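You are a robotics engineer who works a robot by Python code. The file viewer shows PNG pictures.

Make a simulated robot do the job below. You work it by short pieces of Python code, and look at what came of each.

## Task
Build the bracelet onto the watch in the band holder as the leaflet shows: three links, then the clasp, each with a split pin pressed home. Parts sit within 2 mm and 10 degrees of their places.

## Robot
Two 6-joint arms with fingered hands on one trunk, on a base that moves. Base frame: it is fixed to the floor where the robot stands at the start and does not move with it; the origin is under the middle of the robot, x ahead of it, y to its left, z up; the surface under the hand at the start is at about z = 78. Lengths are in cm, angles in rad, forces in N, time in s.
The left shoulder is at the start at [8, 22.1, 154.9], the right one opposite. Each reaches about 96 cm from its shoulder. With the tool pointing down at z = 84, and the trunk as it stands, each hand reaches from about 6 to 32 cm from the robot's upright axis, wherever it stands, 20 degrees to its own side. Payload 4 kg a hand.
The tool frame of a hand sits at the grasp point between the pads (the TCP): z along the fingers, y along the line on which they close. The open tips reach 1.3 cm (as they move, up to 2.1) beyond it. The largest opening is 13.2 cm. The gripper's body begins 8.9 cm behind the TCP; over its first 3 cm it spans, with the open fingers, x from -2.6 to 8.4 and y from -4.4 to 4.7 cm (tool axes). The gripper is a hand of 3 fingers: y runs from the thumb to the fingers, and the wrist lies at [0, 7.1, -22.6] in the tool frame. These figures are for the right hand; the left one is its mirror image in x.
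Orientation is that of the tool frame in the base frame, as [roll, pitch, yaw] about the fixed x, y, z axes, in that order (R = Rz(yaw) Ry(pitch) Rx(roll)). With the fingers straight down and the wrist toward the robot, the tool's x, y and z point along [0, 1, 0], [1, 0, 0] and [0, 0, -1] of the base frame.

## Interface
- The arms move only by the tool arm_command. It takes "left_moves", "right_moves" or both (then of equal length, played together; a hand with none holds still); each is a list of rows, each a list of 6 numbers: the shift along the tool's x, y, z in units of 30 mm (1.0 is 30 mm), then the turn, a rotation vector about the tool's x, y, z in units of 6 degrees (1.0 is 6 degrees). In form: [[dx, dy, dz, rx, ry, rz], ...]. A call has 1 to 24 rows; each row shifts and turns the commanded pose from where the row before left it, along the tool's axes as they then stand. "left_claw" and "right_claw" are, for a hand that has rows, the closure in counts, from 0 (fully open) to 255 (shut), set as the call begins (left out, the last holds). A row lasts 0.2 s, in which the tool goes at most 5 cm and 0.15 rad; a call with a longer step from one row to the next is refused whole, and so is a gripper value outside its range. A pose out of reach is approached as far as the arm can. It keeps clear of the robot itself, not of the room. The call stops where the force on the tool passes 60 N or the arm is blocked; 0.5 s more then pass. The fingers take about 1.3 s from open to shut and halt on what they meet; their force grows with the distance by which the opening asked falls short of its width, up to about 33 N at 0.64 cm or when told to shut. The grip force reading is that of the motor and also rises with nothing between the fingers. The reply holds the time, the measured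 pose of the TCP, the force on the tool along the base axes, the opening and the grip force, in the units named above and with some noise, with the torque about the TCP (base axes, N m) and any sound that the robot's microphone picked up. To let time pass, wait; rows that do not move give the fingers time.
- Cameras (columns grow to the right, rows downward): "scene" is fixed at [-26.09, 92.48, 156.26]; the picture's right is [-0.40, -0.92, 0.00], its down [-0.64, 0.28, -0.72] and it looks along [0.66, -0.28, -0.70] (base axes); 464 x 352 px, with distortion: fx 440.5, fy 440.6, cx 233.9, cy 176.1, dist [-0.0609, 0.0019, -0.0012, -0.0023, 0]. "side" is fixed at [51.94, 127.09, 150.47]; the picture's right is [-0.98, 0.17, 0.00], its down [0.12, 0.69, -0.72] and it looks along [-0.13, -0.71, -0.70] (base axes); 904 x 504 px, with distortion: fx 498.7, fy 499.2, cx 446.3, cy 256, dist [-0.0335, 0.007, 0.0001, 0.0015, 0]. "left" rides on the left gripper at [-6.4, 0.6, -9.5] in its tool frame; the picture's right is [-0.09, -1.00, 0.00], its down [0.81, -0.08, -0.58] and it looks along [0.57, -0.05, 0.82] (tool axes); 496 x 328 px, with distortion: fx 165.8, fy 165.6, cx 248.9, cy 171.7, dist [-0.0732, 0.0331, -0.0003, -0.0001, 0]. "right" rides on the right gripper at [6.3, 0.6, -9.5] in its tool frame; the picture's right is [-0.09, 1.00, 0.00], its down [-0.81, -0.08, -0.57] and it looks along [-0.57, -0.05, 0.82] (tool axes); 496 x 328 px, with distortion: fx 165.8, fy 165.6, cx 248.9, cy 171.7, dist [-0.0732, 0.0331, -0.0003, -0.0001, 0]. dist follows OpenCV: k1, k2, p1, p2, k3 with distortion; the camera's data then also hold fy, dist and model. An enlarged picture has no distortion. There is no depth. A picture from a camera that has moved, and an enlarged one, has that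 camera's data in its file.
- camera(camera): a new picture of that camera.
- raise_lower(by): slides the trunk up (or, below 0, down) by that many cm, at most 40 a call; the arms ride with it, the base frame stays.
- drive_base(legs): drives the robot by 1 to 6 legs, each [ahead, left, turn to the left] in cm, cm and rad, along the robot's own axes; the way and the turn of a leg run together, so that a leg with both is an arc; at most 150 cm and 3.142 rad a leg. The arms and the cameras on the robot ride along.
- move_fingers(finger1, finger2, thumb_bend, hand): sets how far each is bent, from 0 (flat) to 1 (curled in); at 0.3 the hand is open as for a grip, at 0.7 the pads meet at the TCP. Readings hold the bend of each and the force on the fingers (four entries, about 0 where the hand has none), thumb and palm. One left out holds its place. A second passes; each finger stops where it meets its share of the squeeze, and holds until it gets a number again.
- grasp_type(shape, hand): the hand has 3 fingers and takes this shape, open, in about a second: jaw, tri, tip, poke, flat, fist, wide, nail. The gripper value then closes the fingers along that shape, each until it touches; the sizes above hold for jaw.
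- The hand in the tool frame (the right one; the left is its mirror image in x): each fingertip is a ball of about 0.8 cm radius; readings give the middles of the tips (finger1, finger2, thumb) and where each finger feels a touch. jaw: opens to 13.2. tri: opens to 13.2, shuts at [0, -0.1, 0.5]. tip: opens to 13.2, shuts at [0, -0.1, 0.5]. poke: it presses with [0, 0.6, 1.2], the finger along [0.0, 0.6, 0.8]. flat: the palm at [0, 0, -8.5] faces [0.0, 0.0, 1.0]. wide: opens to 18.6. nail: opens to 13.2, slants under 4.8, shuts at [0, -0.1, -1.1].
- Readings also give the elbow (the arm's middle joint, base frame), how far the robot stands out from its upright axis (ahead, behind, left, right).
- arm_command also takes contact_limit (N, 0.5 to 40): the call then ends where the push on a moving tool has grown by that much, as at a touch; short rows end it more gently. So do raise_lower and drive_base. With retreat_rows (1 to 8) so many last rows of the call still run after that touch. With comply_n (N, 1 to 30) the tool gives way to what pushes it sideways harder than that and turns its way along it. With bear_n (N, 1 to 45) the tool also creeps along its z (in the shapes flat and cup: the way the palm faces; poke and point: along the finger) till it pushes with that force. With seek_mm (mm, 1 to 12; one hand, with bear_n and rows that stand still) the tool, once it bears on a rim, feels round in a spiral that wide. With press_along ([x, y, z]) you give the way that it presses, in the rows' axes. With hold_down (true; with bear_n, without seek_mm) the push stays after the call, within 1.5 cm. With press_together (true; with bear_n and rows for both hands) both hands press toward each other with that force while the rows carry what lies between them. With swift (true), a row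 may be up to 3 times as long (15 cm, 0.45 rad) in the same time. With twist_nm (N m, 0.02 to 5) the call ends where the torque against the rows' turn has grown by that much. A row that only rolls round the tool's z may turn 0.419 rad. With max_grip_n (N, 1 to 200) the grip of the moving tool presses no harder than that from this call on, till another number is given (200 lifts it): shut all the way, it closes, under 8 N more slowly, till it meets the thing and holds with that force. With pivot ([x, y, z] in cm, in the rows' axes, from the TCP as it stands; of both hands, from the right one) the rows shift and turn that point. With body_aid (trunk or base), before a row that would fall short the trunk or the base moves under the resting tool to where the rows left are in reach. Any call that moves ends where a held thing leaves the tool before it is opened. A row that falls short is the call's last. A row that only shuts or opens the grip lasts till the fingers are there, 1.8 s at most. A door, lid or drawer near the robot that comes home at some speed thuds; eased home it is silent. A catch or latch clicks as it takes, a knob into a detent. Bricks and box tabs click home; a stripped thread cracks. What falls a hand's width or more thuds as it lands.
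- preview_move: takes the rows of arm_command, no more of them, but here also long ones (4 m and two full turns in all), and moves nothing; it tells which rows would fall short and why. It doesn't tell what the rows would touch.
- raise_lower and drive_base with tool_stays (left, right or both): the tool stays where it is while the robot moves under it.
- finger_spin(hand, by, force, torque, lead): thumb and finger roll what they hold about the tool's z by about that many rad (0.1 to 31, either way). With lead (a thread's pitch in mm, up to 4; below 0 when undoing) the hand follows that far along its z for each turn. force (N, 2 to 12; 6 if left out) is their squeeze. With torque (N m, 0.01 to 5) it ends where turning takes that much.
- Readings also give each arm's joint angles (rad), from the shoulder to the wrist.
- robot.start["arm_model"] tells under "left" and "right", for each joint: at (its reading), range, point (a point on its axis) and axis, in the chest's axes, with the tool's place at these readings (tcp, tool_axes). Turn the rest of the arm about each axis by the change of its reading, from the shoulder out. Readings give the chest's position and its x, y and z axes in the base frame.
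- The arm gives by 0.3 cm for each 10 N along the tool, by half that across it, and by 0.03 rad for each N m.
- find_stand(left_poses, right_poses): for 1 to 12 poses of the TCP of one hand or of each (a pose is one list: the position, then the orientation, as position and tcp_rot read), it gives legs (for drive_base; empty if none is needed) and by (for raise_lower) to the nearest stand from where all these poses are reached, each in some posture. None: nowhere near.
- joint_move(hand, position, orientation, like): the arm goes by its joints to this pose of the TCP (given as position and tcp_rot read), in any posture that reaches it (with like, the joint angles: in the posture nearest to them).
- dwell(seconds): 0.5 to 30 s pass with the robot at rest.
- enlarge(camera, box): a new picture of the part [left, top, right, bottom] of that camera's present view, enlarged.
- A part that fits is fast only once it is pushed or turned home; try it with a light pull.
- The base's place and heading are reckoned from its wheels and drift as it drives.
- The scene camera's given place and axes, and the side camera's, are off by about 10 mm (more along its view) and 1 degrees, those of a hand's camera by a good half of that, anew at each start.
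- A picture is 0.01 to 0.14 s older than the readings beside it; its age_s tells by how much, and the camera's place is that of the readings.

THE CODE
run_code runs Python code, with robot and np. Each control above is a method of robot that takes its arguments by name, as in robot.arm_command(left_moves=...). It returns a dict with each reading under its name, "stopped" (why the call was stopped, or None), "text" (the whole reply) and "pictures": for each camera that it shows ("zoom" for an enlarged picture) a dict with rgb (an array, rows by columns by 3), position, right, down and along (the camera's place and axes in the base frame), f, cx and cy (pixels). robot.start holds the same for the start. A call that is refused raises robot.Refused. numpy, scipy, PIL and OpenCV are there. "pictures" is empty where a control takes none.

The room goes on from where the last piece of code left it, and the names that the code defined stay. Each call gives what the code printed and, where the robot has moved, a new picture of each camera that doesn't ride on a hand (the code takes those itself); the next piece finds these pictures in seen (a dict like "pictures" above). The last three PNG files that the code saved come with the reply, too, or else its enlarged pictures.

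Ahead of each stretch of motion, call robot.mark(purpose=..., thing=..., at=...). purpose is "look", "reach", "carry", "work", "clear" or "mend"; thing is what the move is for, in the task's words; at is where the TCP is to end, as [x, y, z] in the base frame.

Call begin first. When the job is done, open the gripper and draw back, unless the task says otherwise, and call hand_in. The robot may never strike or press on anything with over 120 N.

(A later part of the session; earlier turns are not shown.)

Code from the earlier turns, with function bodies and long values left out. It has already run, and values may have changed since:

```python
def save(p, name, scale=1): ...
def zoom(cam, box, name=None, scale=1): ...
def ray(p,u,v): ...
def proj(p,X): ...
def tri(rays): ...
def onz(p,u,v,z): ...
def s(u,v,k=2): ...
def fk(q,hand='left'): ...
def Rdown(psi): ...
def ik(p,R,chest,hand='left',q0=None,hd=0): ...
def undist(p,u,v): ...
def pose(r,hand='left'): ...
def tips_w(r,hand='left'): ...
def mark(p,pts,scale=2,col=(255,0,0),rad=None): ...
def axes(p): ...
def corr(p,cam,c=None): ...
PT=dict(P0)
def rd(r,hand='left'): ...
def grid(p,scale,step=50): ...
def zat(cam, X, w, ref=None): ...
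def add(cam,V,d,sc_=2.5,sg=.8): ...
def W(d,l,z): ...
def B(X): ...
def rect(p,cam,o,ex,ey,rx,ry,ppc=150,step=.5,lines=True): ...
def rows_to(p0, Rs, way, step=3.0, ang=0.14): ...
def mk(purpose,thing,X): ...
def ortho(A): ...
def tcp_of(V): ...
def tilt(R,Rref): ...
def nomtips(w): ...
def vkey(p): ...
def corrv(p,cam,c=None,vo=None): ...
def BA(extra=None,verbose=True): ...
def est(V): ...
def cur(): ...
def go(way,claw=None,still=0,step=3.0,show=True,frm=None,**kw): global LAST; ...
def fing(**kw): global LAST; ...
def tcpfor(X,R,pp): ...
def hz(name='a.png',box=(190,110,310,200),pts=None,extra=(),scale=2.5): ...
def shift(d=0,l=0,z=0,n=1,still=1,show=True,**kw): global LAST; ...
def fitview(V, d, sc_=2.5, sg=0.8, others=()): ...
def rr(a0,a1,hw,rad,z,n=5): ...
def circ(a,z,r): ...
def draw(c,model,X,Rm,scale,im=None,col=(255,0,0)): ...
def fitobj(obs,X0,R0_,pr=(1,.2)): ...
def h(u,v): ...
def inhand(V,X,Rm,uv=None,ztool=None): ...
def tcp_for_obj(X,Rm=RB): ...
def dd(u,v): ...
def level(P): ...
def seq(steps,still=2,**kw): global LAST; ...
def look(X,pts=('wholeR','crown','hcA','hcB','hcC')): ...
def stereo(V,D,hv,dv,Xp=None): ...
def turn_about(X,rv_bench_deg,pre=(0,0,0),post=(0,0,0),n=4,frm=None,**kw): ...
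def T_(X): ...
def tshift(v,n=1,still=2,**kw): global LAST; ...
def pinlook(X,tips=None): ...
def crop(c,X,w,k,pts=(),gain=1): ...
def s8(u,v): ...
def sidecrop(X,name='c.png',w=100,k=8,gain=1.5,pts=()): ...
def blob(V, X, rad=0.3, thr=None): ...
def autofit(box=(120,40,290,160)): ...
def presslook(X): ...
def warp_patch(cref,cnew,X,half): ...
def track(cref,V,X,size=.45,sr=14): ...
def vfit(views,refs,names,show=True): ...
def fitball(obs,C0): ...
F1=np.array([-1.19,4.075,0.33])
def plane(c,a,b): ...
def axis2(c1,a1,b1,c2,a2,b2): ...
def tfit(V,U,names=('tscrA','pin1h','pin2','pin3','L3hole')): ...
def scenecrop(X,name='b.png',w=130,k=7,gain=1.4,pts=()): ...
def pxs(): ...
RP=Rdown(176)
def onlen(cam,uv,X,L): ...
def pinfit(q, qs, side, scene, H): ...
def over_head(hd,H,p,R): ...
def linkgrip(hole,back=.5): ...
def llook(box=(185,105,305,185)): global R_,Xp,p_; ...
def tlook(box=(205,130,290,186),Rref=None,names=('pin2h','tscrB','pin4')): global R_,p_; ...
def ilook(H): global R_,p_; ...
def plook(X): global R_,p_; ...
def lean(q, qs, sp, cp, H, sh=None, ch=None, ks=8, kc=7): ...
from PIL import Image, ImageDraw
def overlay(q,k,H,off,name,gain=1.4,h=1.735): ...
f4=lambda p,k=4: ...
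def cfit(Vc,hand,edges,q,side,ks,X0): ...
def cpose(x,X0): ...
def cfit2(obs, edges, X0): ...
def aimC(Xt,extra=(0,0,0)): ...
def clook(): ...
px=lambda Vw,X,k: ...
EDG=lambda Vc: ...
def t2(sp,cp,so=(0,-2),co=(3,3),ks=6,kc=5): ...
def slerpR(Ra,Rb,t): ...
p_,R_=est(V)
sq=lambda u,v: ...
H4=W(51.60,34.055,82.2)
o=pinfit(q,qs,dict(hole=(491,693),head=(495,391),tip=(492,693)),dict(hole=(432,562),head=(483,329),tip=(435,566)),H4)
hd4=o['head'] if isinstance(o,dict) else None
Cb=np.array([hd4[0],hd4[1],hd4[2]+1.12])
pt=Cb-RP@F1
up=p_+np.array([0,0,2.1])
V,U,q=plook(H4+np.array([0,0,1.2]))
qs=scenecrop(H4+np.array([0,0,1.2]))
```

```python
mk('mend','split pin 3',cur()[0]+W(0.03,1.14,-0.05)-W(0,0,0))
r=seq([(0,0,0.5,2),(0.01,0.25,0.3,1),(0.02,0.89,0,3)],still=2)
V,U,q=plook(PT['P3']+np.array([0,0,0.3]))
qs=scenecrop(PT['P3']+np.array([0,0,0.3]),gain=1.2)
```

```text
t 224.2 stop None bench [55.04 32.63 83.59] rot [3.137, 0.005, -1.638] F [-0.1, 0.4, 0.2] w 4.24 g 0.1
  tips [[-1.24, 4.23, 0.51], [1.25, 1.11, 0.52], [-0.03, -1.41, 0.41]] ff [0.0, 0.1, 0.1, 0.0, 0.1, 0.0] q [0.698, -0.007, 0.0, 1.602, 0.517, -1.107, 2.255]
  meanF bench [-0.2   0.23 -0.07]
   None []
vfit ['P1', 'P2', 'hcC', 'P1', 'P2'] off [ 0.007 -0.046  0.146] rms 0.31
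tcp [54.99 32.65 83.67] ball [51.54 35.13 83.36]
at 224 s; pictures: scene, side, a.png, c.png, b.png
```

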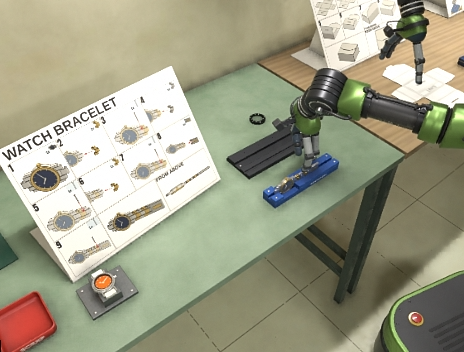

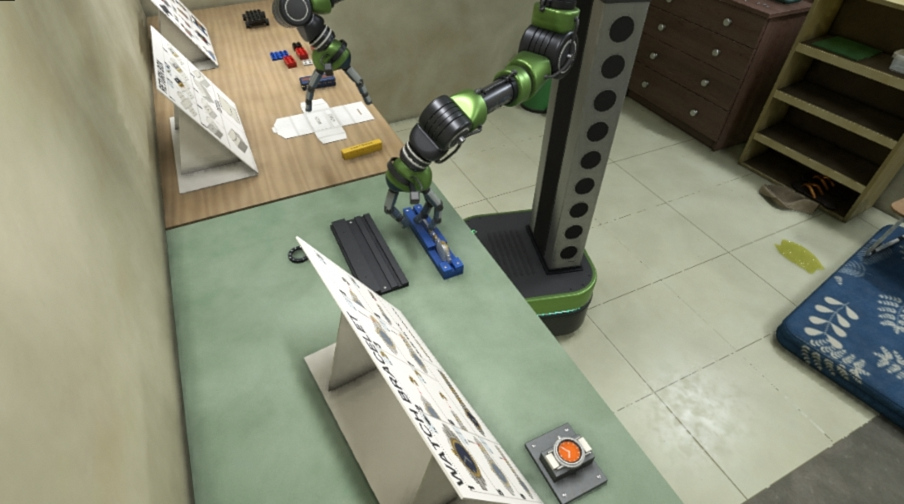

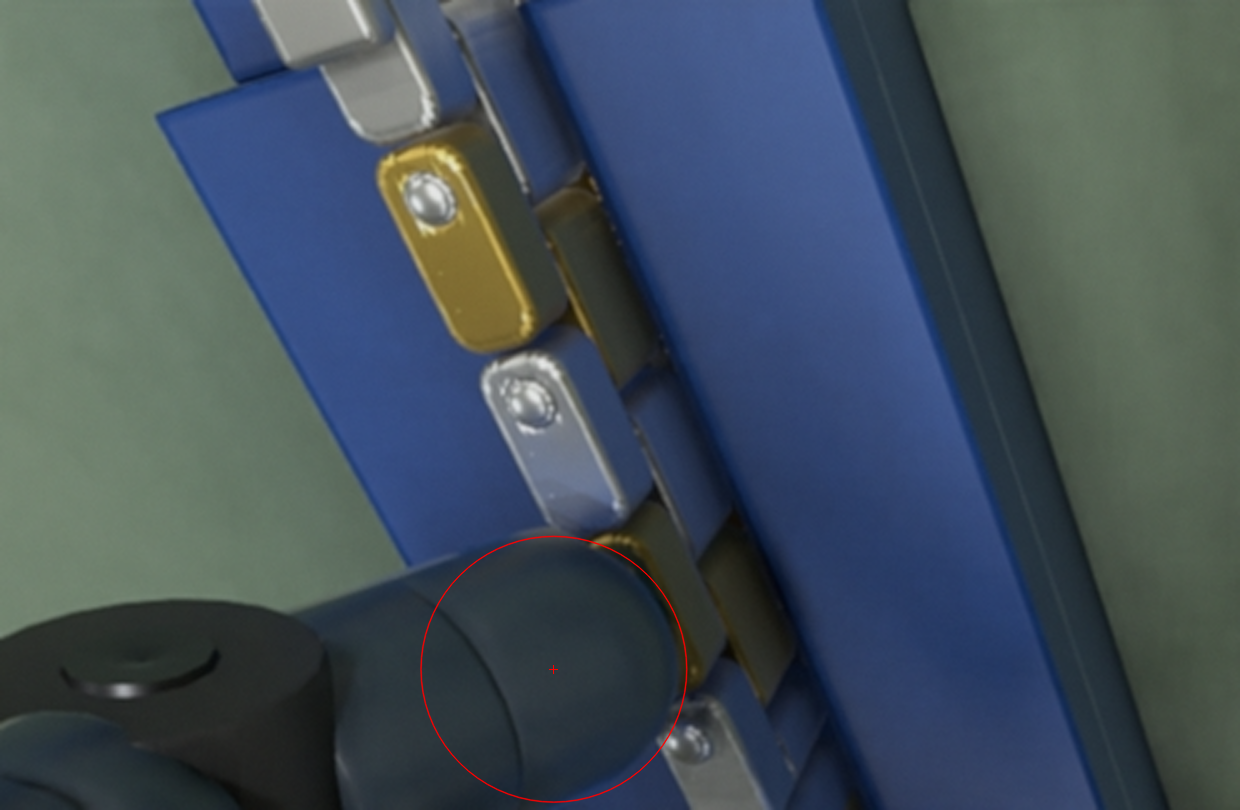

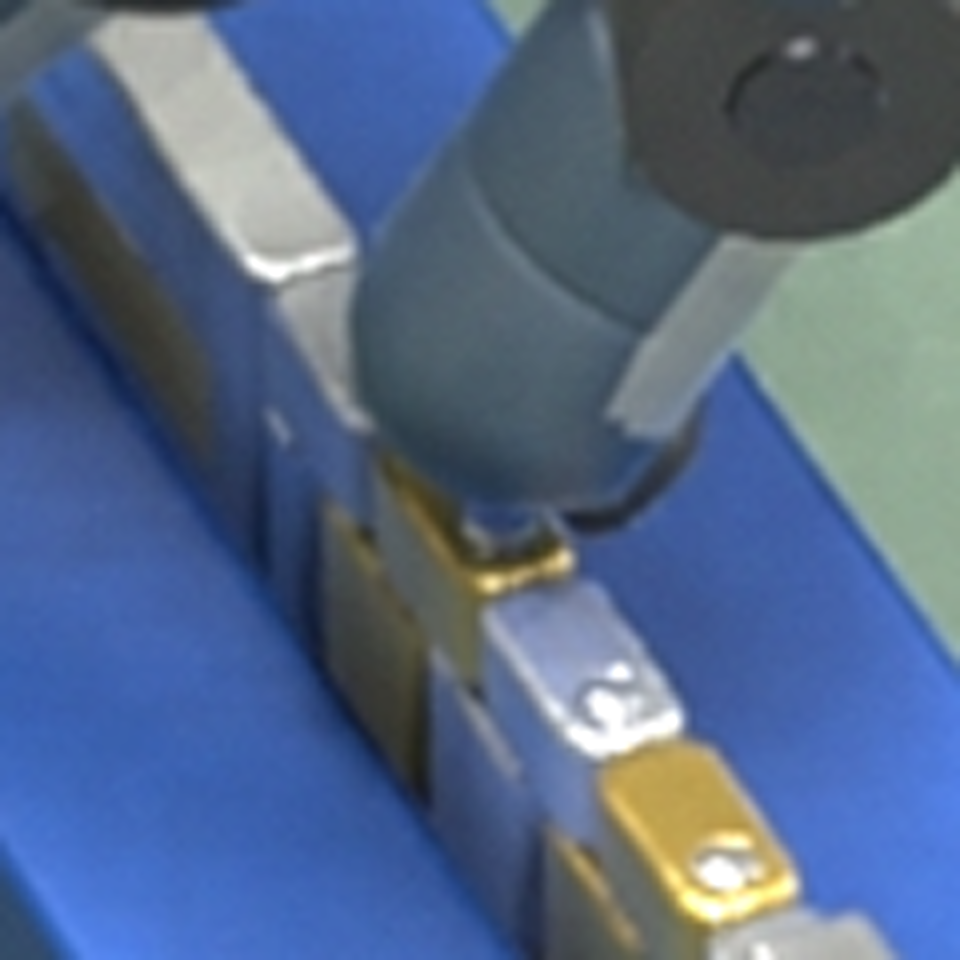

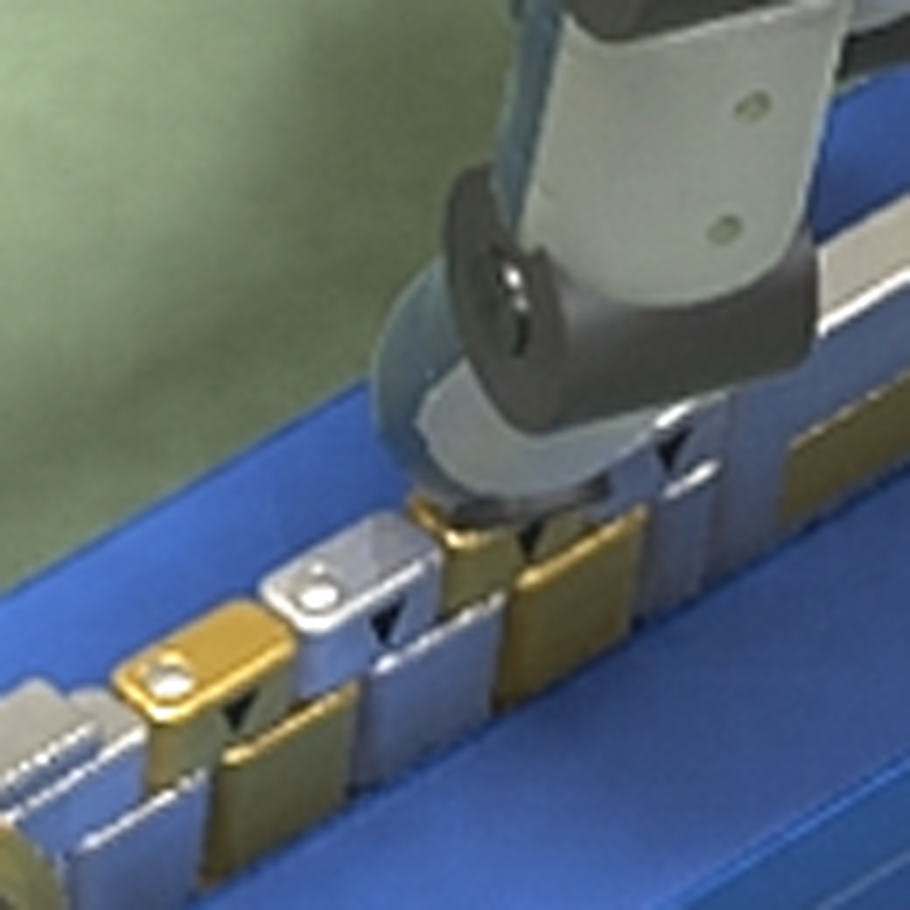

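```python
r=seq([(0.19,0.05,0.0,3),(0,0,-0.85,8)],still=2,contact_limit=11)
V,U,q=plook(PT['P3']+np.array([0,0,0.3]))
qs=scenecrop(PT['P3']+np.array([0,0,0.3]),gain=1.2)
```

```text
t 227.4 stop stopped in row 13 (left hand): the force on the tool changed by as much as was asked; the commanded pose now lies on the row's line, as far along as the tool got bench [55.3  32.8  83.38] rot [3.117, 0.011, -1.637] F [-1.1, -1.1, 2.7] w 4.32 g 0.7
  tips [[-1.24, 4.27, 0.45], [1.25, 1.11, 0.52], [-0.03, -1.41, 0.41]] ff [2.4, 0.1, 0.0, 0.0, 0.0, 0.0] q [0.688, 0.009, 0.0, 1.581, 0.492, -1.105, 2.271]
  meanF bench [-0.93 -0.15 11.28]
   [[-0.95, 4.39, 1.39], None, None] []
vfit ['P1', 'P2', 'P1', 'P2'] off [0.248 0.014 0.288] rms 0.37
tcp [55.49 32.8  83.67] ball [52.03 35.27 83.44]
at 227 s; pictures: scene, side, a.png, c.png, b.png
```

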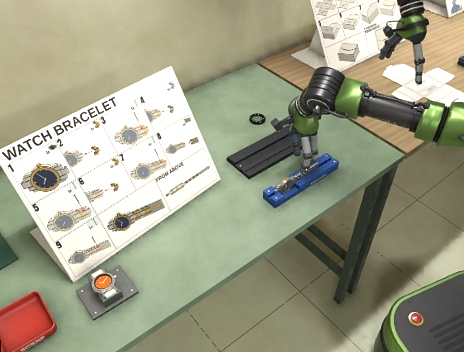

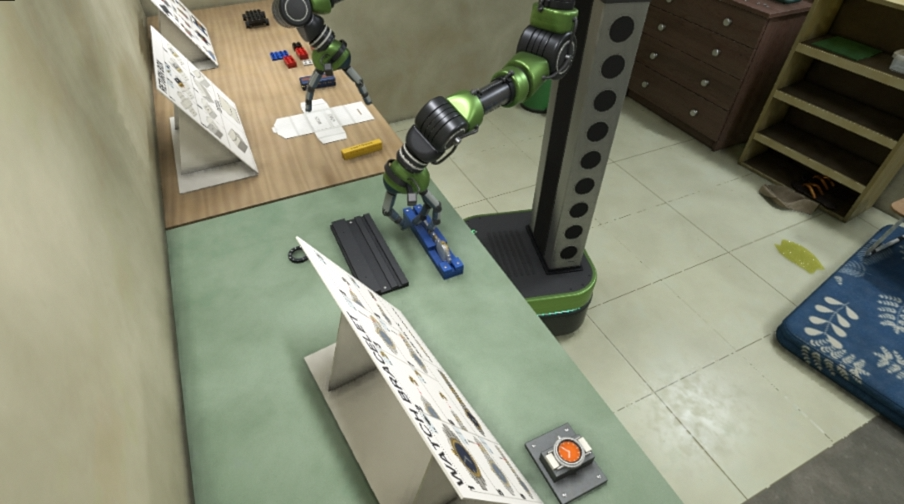

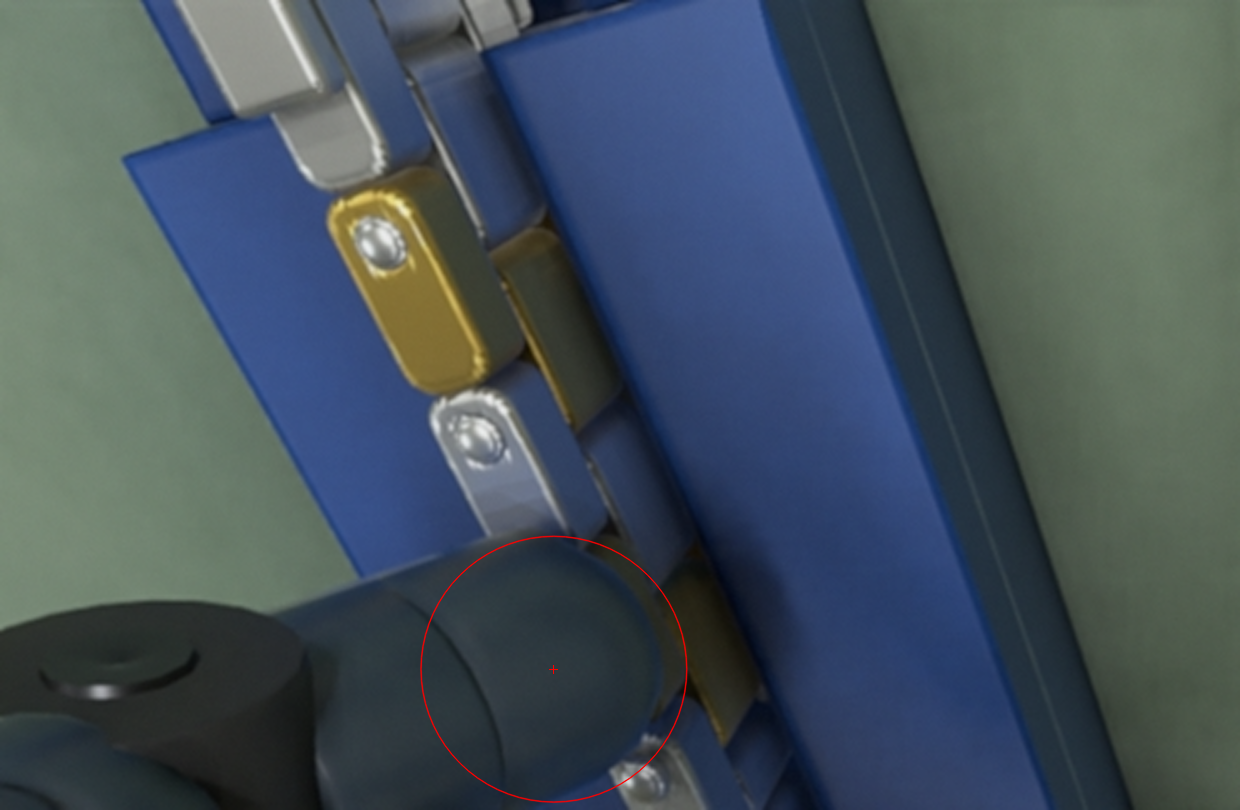

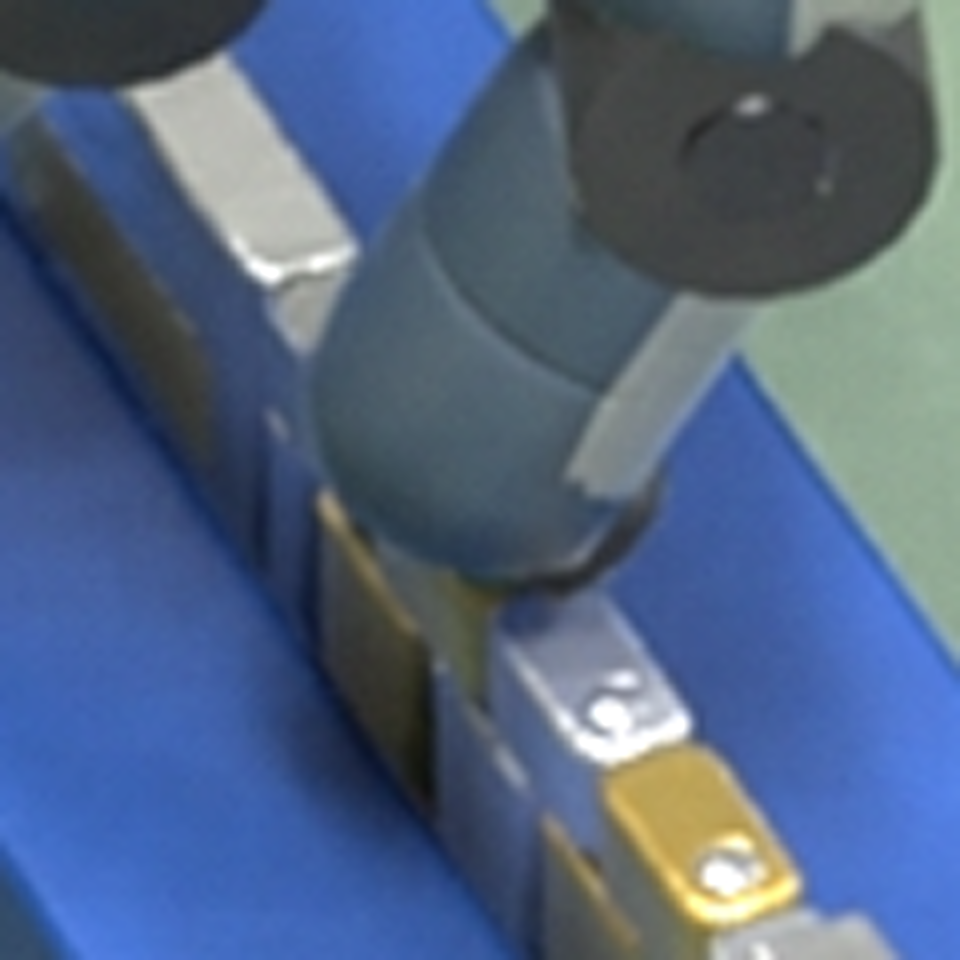

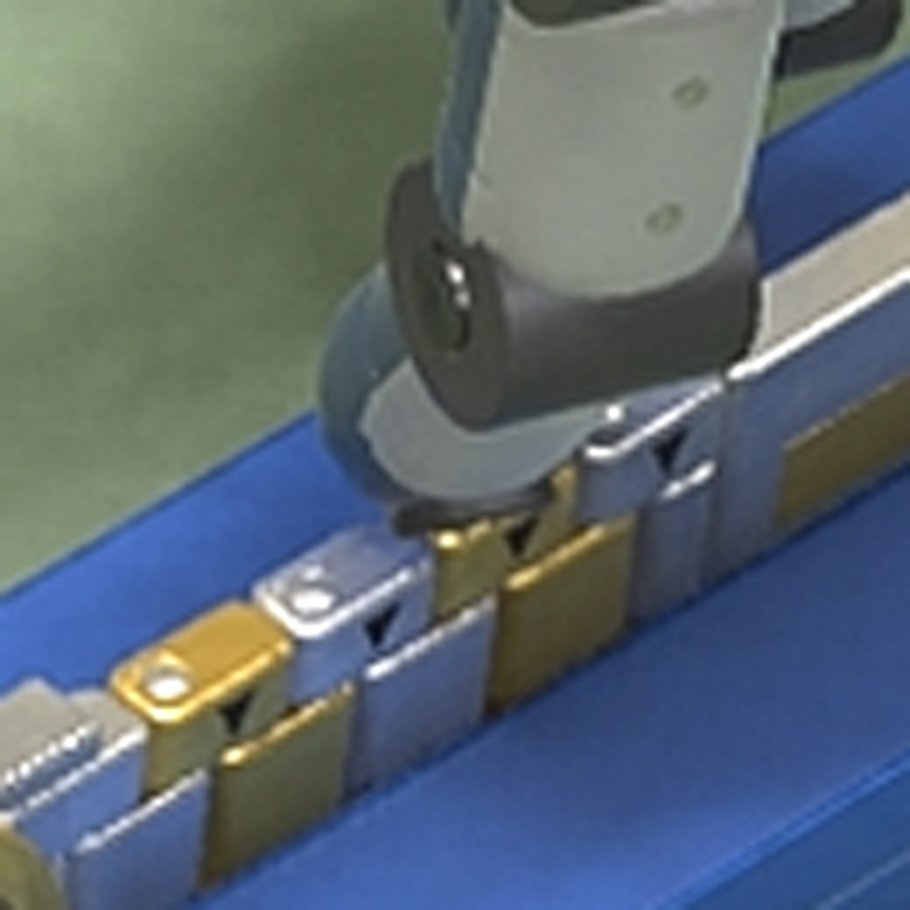

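```python
mk('clear','split pin 3',cur()[0]+W(1.0,-1.0,3.5)-W(0,0,0))
r=seq([(0,0,0.8,2),(1.0,-1.0,2.7,2)],still=1)
Xm=W(51.6,35.8,82.0)
q=sidecrop(Xm,w=120,k=8,gain=1.1); qs=scenecrop(Xm,gain=1.1)
V=zoom('left',(140,60,260,140)); Image.fromarray(V['rgb']).resize((1240,810),Image.BICUBIC).save('a.png')
```

```text
t 228.8 stop None bench [56.19 31.79 86.61] rot [3.125, 0.01, -1.634] F [0.5, -0.7, 0.9] w 4.26 g 0.0
  tips [[-1.17, 4.21, 0.51], [1.25, 1.11, 0.52], [-0.03, -1.41, 0.41]] ff [0.0, 0.0, 0.1, 0.0, 0.0, 0.1] q [0.658, 0.012, 0.0, 1.672, 0.463, -1.171, 2.346]
   None []
at 229 s; pictures: scene, side, c.png, b.png, a.png
```

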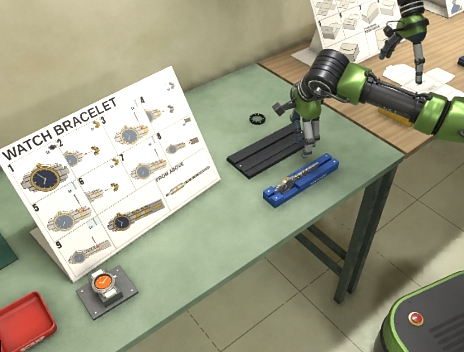

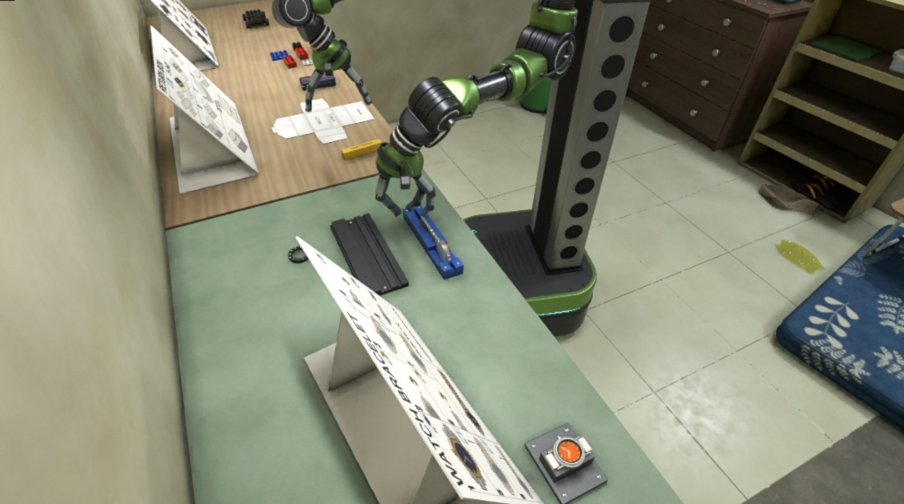

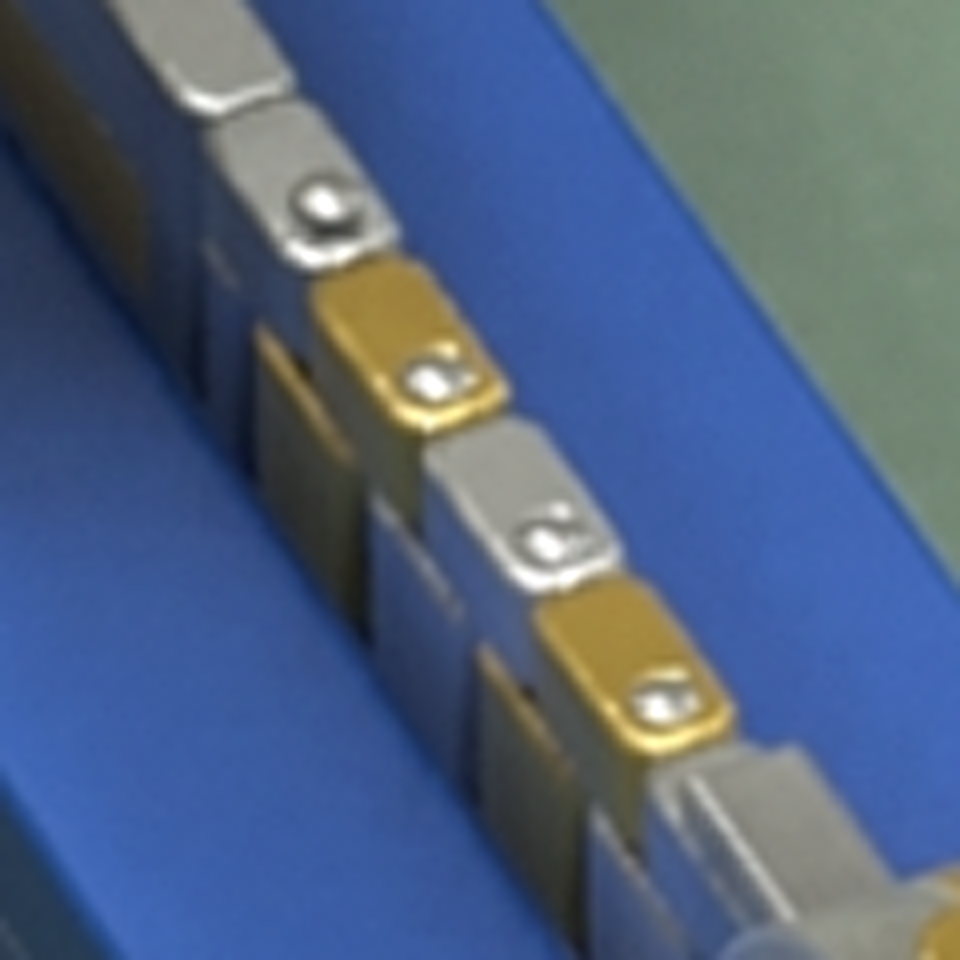

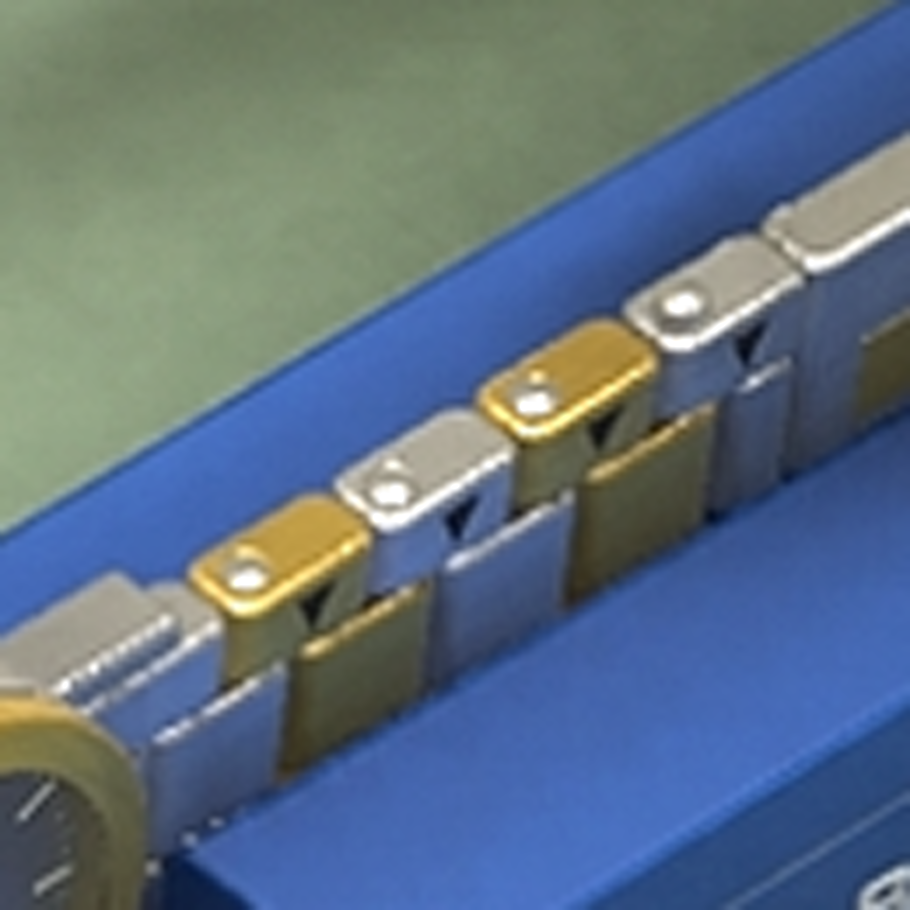

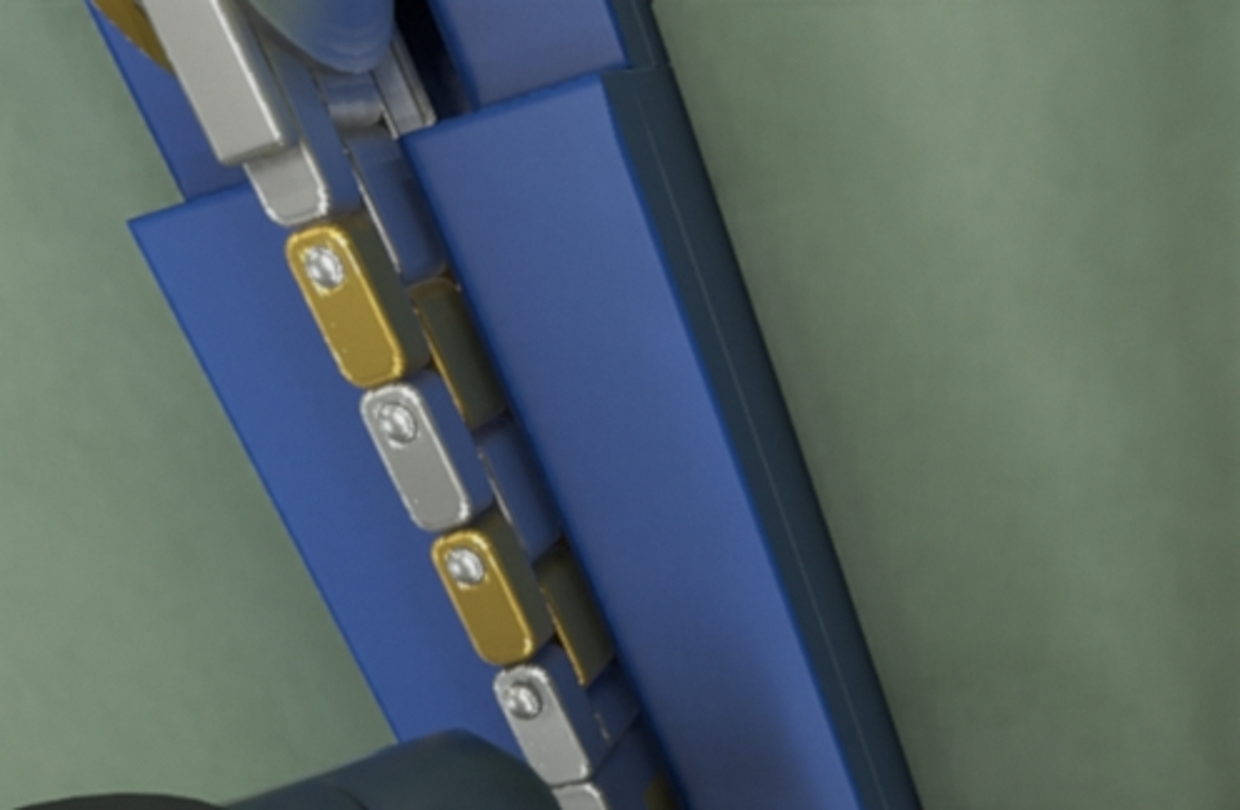

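```python
PT['P4']=W(51.60,33.995,82.2)
V,U,q=plook(PT['P4']+np.array([0,0,0.3]))
pt=W(55.2,31.52,83.68)
mk('mend','split pin 4',pt+np.array([0,0,-0.35]))
r=go([(pt+W(0.15,0.04,0.7)-W(0,0,0),RP),(pt,RP)],frm=(p_,R_),still=2,step=1.2)
V,U,q=plook(PT['P4']+np.array([0,0,0.3]))
qs=scenecrop(PT['P4']+np.array([0,0,0.3]),gain=1.2)
```

```text
vfit ['P2', 'P1', 'P2'] off [0.085 0.003 0.067] rms 0.42
tcp [56.23 31.74 86.81] ball [52.77 34.21 86.56]
t 230.1 stop None bench [55.16 31.62 83.64] rot [3.141, 0.001, -1.634] F [0.6, -0.9, 0.7] w 4.26 g 0.2
  tips [[-1.17, 4.21, 0.51], [1.25, 1.11, 0.52], [-0.03, -1.41, 0.41]] ff [0.6, 0.1, 0.0, 0.0, 0.0, 0.0] q [0.672, -0.012, 0.0, 1.607, 0.508, -1.094, 2.283]
vfit ['hcC', 'P1', 'P2'] off [ 0.126 -0.207  0.136] rms 0.63
tcp [55.31 31.57 83.82] ball [51.86 34.04 83.5 ]
at 230 s; pictures: scene, side, a.png, c.png, b.png
```

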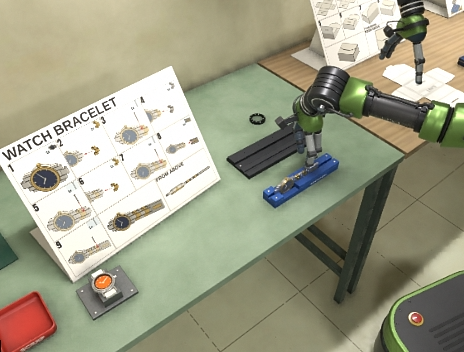

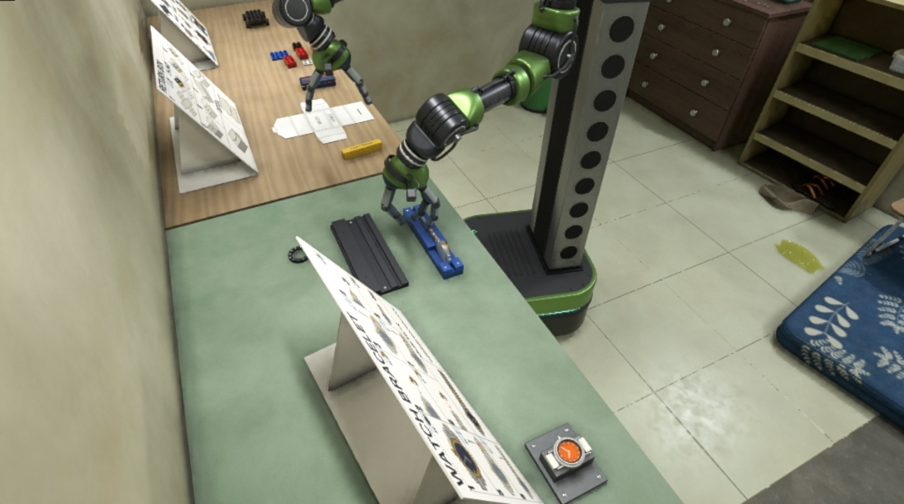

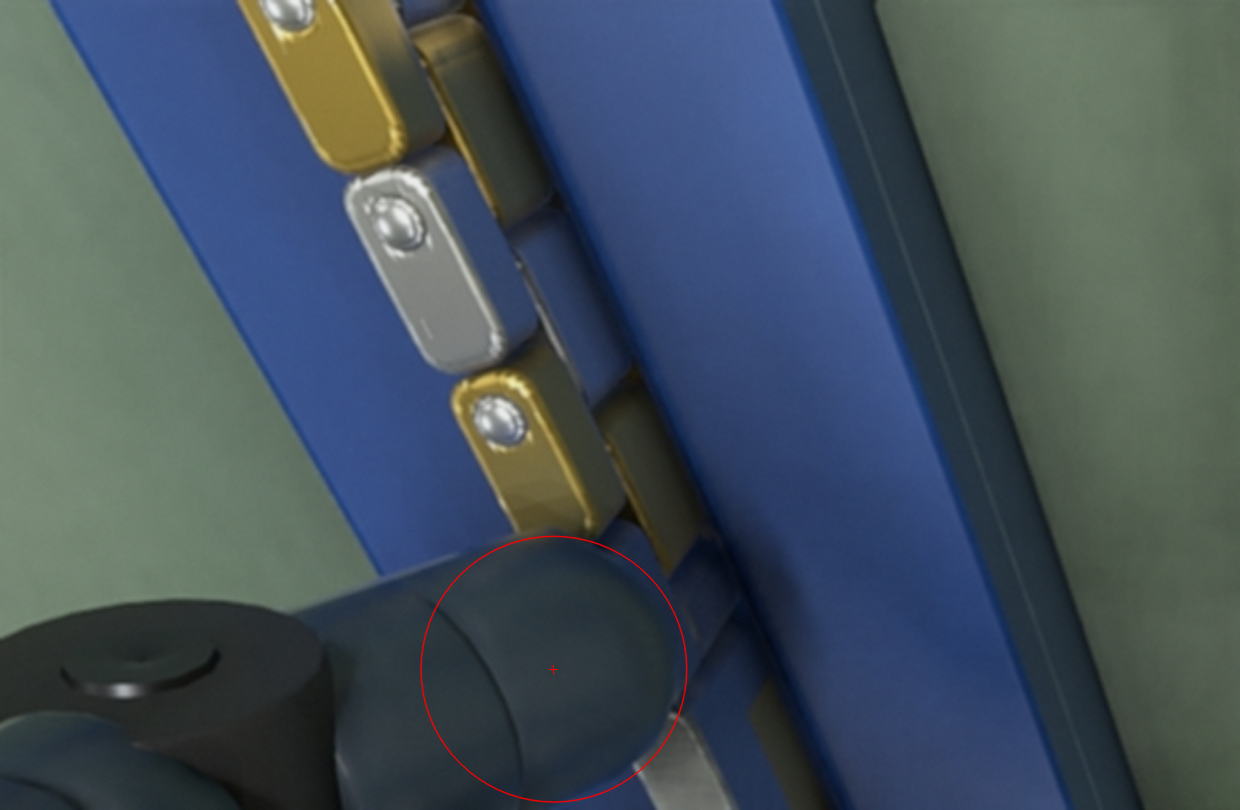

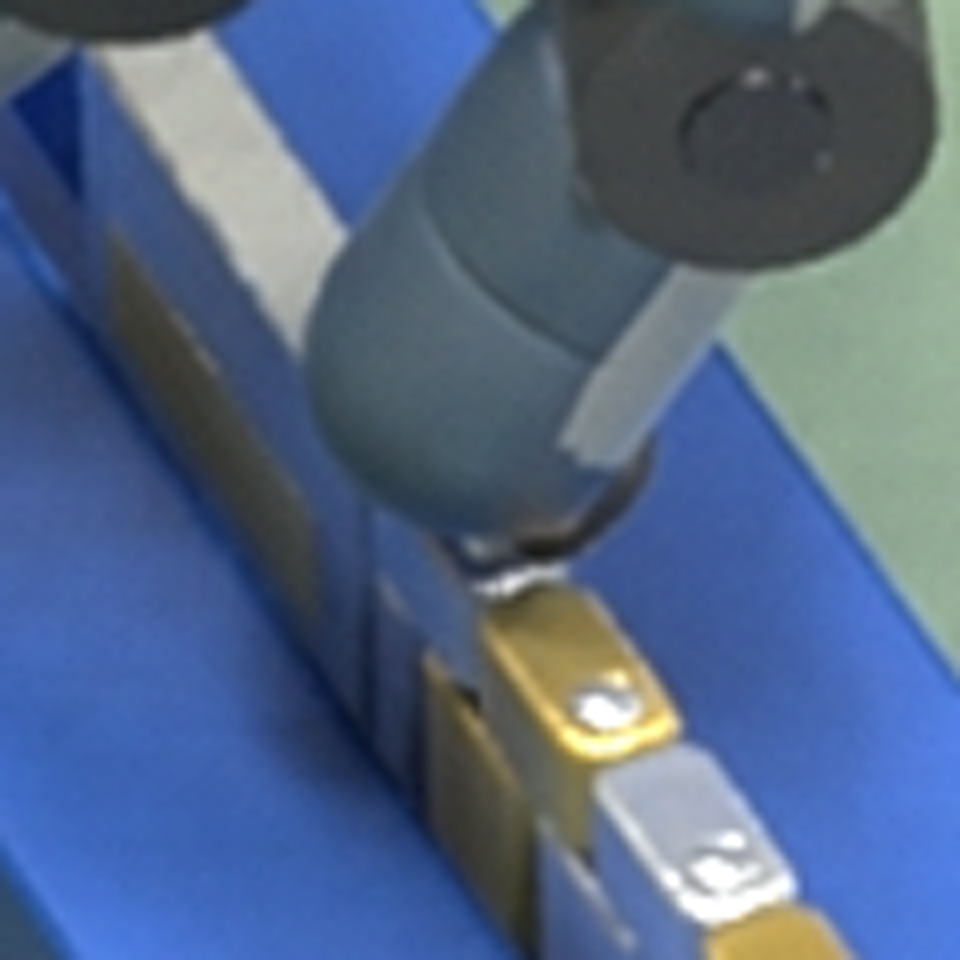

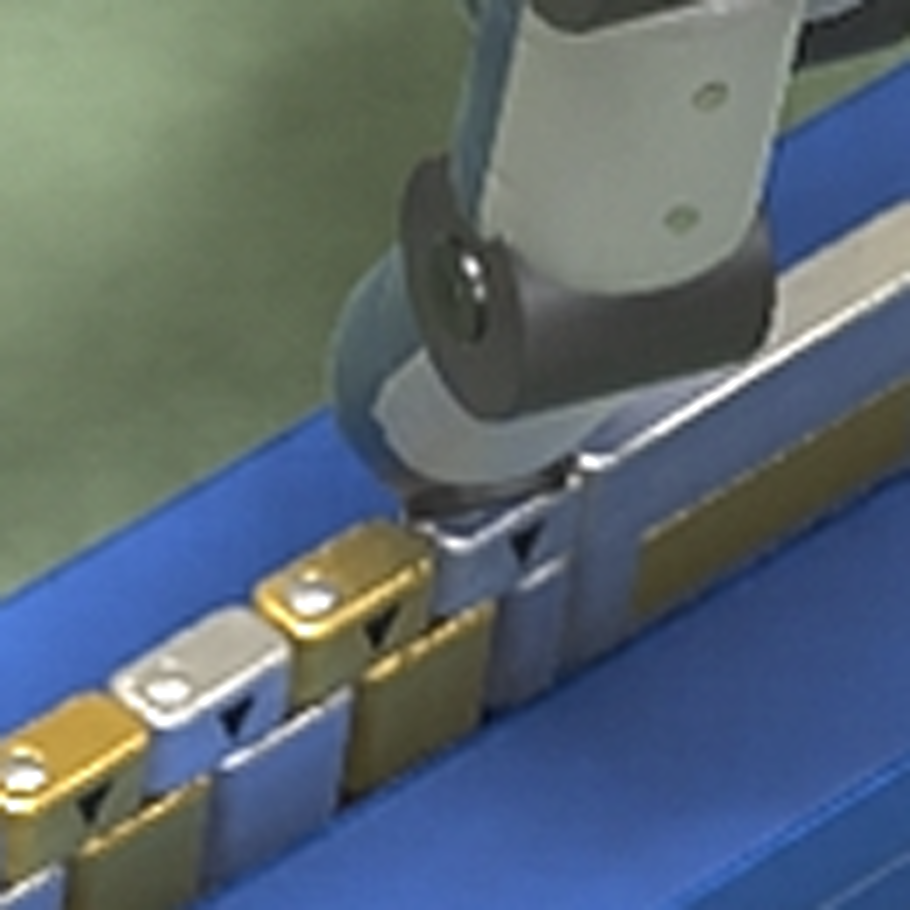

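```python
r=seq([(0,0,-0.9,8)],still=2,contact_limit=12)
mk('clear','split pin 4',cur()[0]+W(0.8,-0.8,3.5)-W(0,0,0))
r=seq([(0,0,0.8,2),(0.8,-0.8,2.7,2)],still=1)
q=sidecrop(Xm,w=120,k=8,gain=1.1); qs=scenecrop(Xm,gain=1.1)
V=zoom('left',(140,50,260,130)); Image.fromarray(V['rgb']).resize((1240,810),Image.BICUBIC).save('a.png')
```

```text
t 232.3 stop None bench [55.34 31.65 83.41] rot [3.129, 0.006, -1.635] F [-1.0, -0.2, 11.7] w 4.35 g 5.3
  tips [[-1.16, 4.29, 0.45], [1.25, 1.11, 0.52], [-0.03, -1.41, 0.41]] ff [11.6, 0.0, 0.0, 0.0, 0.0, 0.0] q [0.668, -0.003, 0.0, 1.587, 0.494, -1.086, 2.286]
  meanF bench [-0.4  -0.63 11.4 ]
   [[-0.97, 4.41, 1.28], None, None] []
t 233.6 stop None bench [55.88 30.89 86.33] rot [3.139, 0.002, -1.635] F [0.2, 0.5, -0.1] w 4.28 g 0.1
  tips [[-1.17, 4.19, 0.49], [1.25, 1.11, 0.52], [-0.03, -1.41, 0.41]] ff [0.0, 0.0, 0.0, 0.1, 0.0, 0.1] q [0.649, -0.007, 0.0, 1.679, 0.478, -1.15, 2.346]
   None []
at 234 s; pictures: scene, side, c.png, b.png, a.png
```

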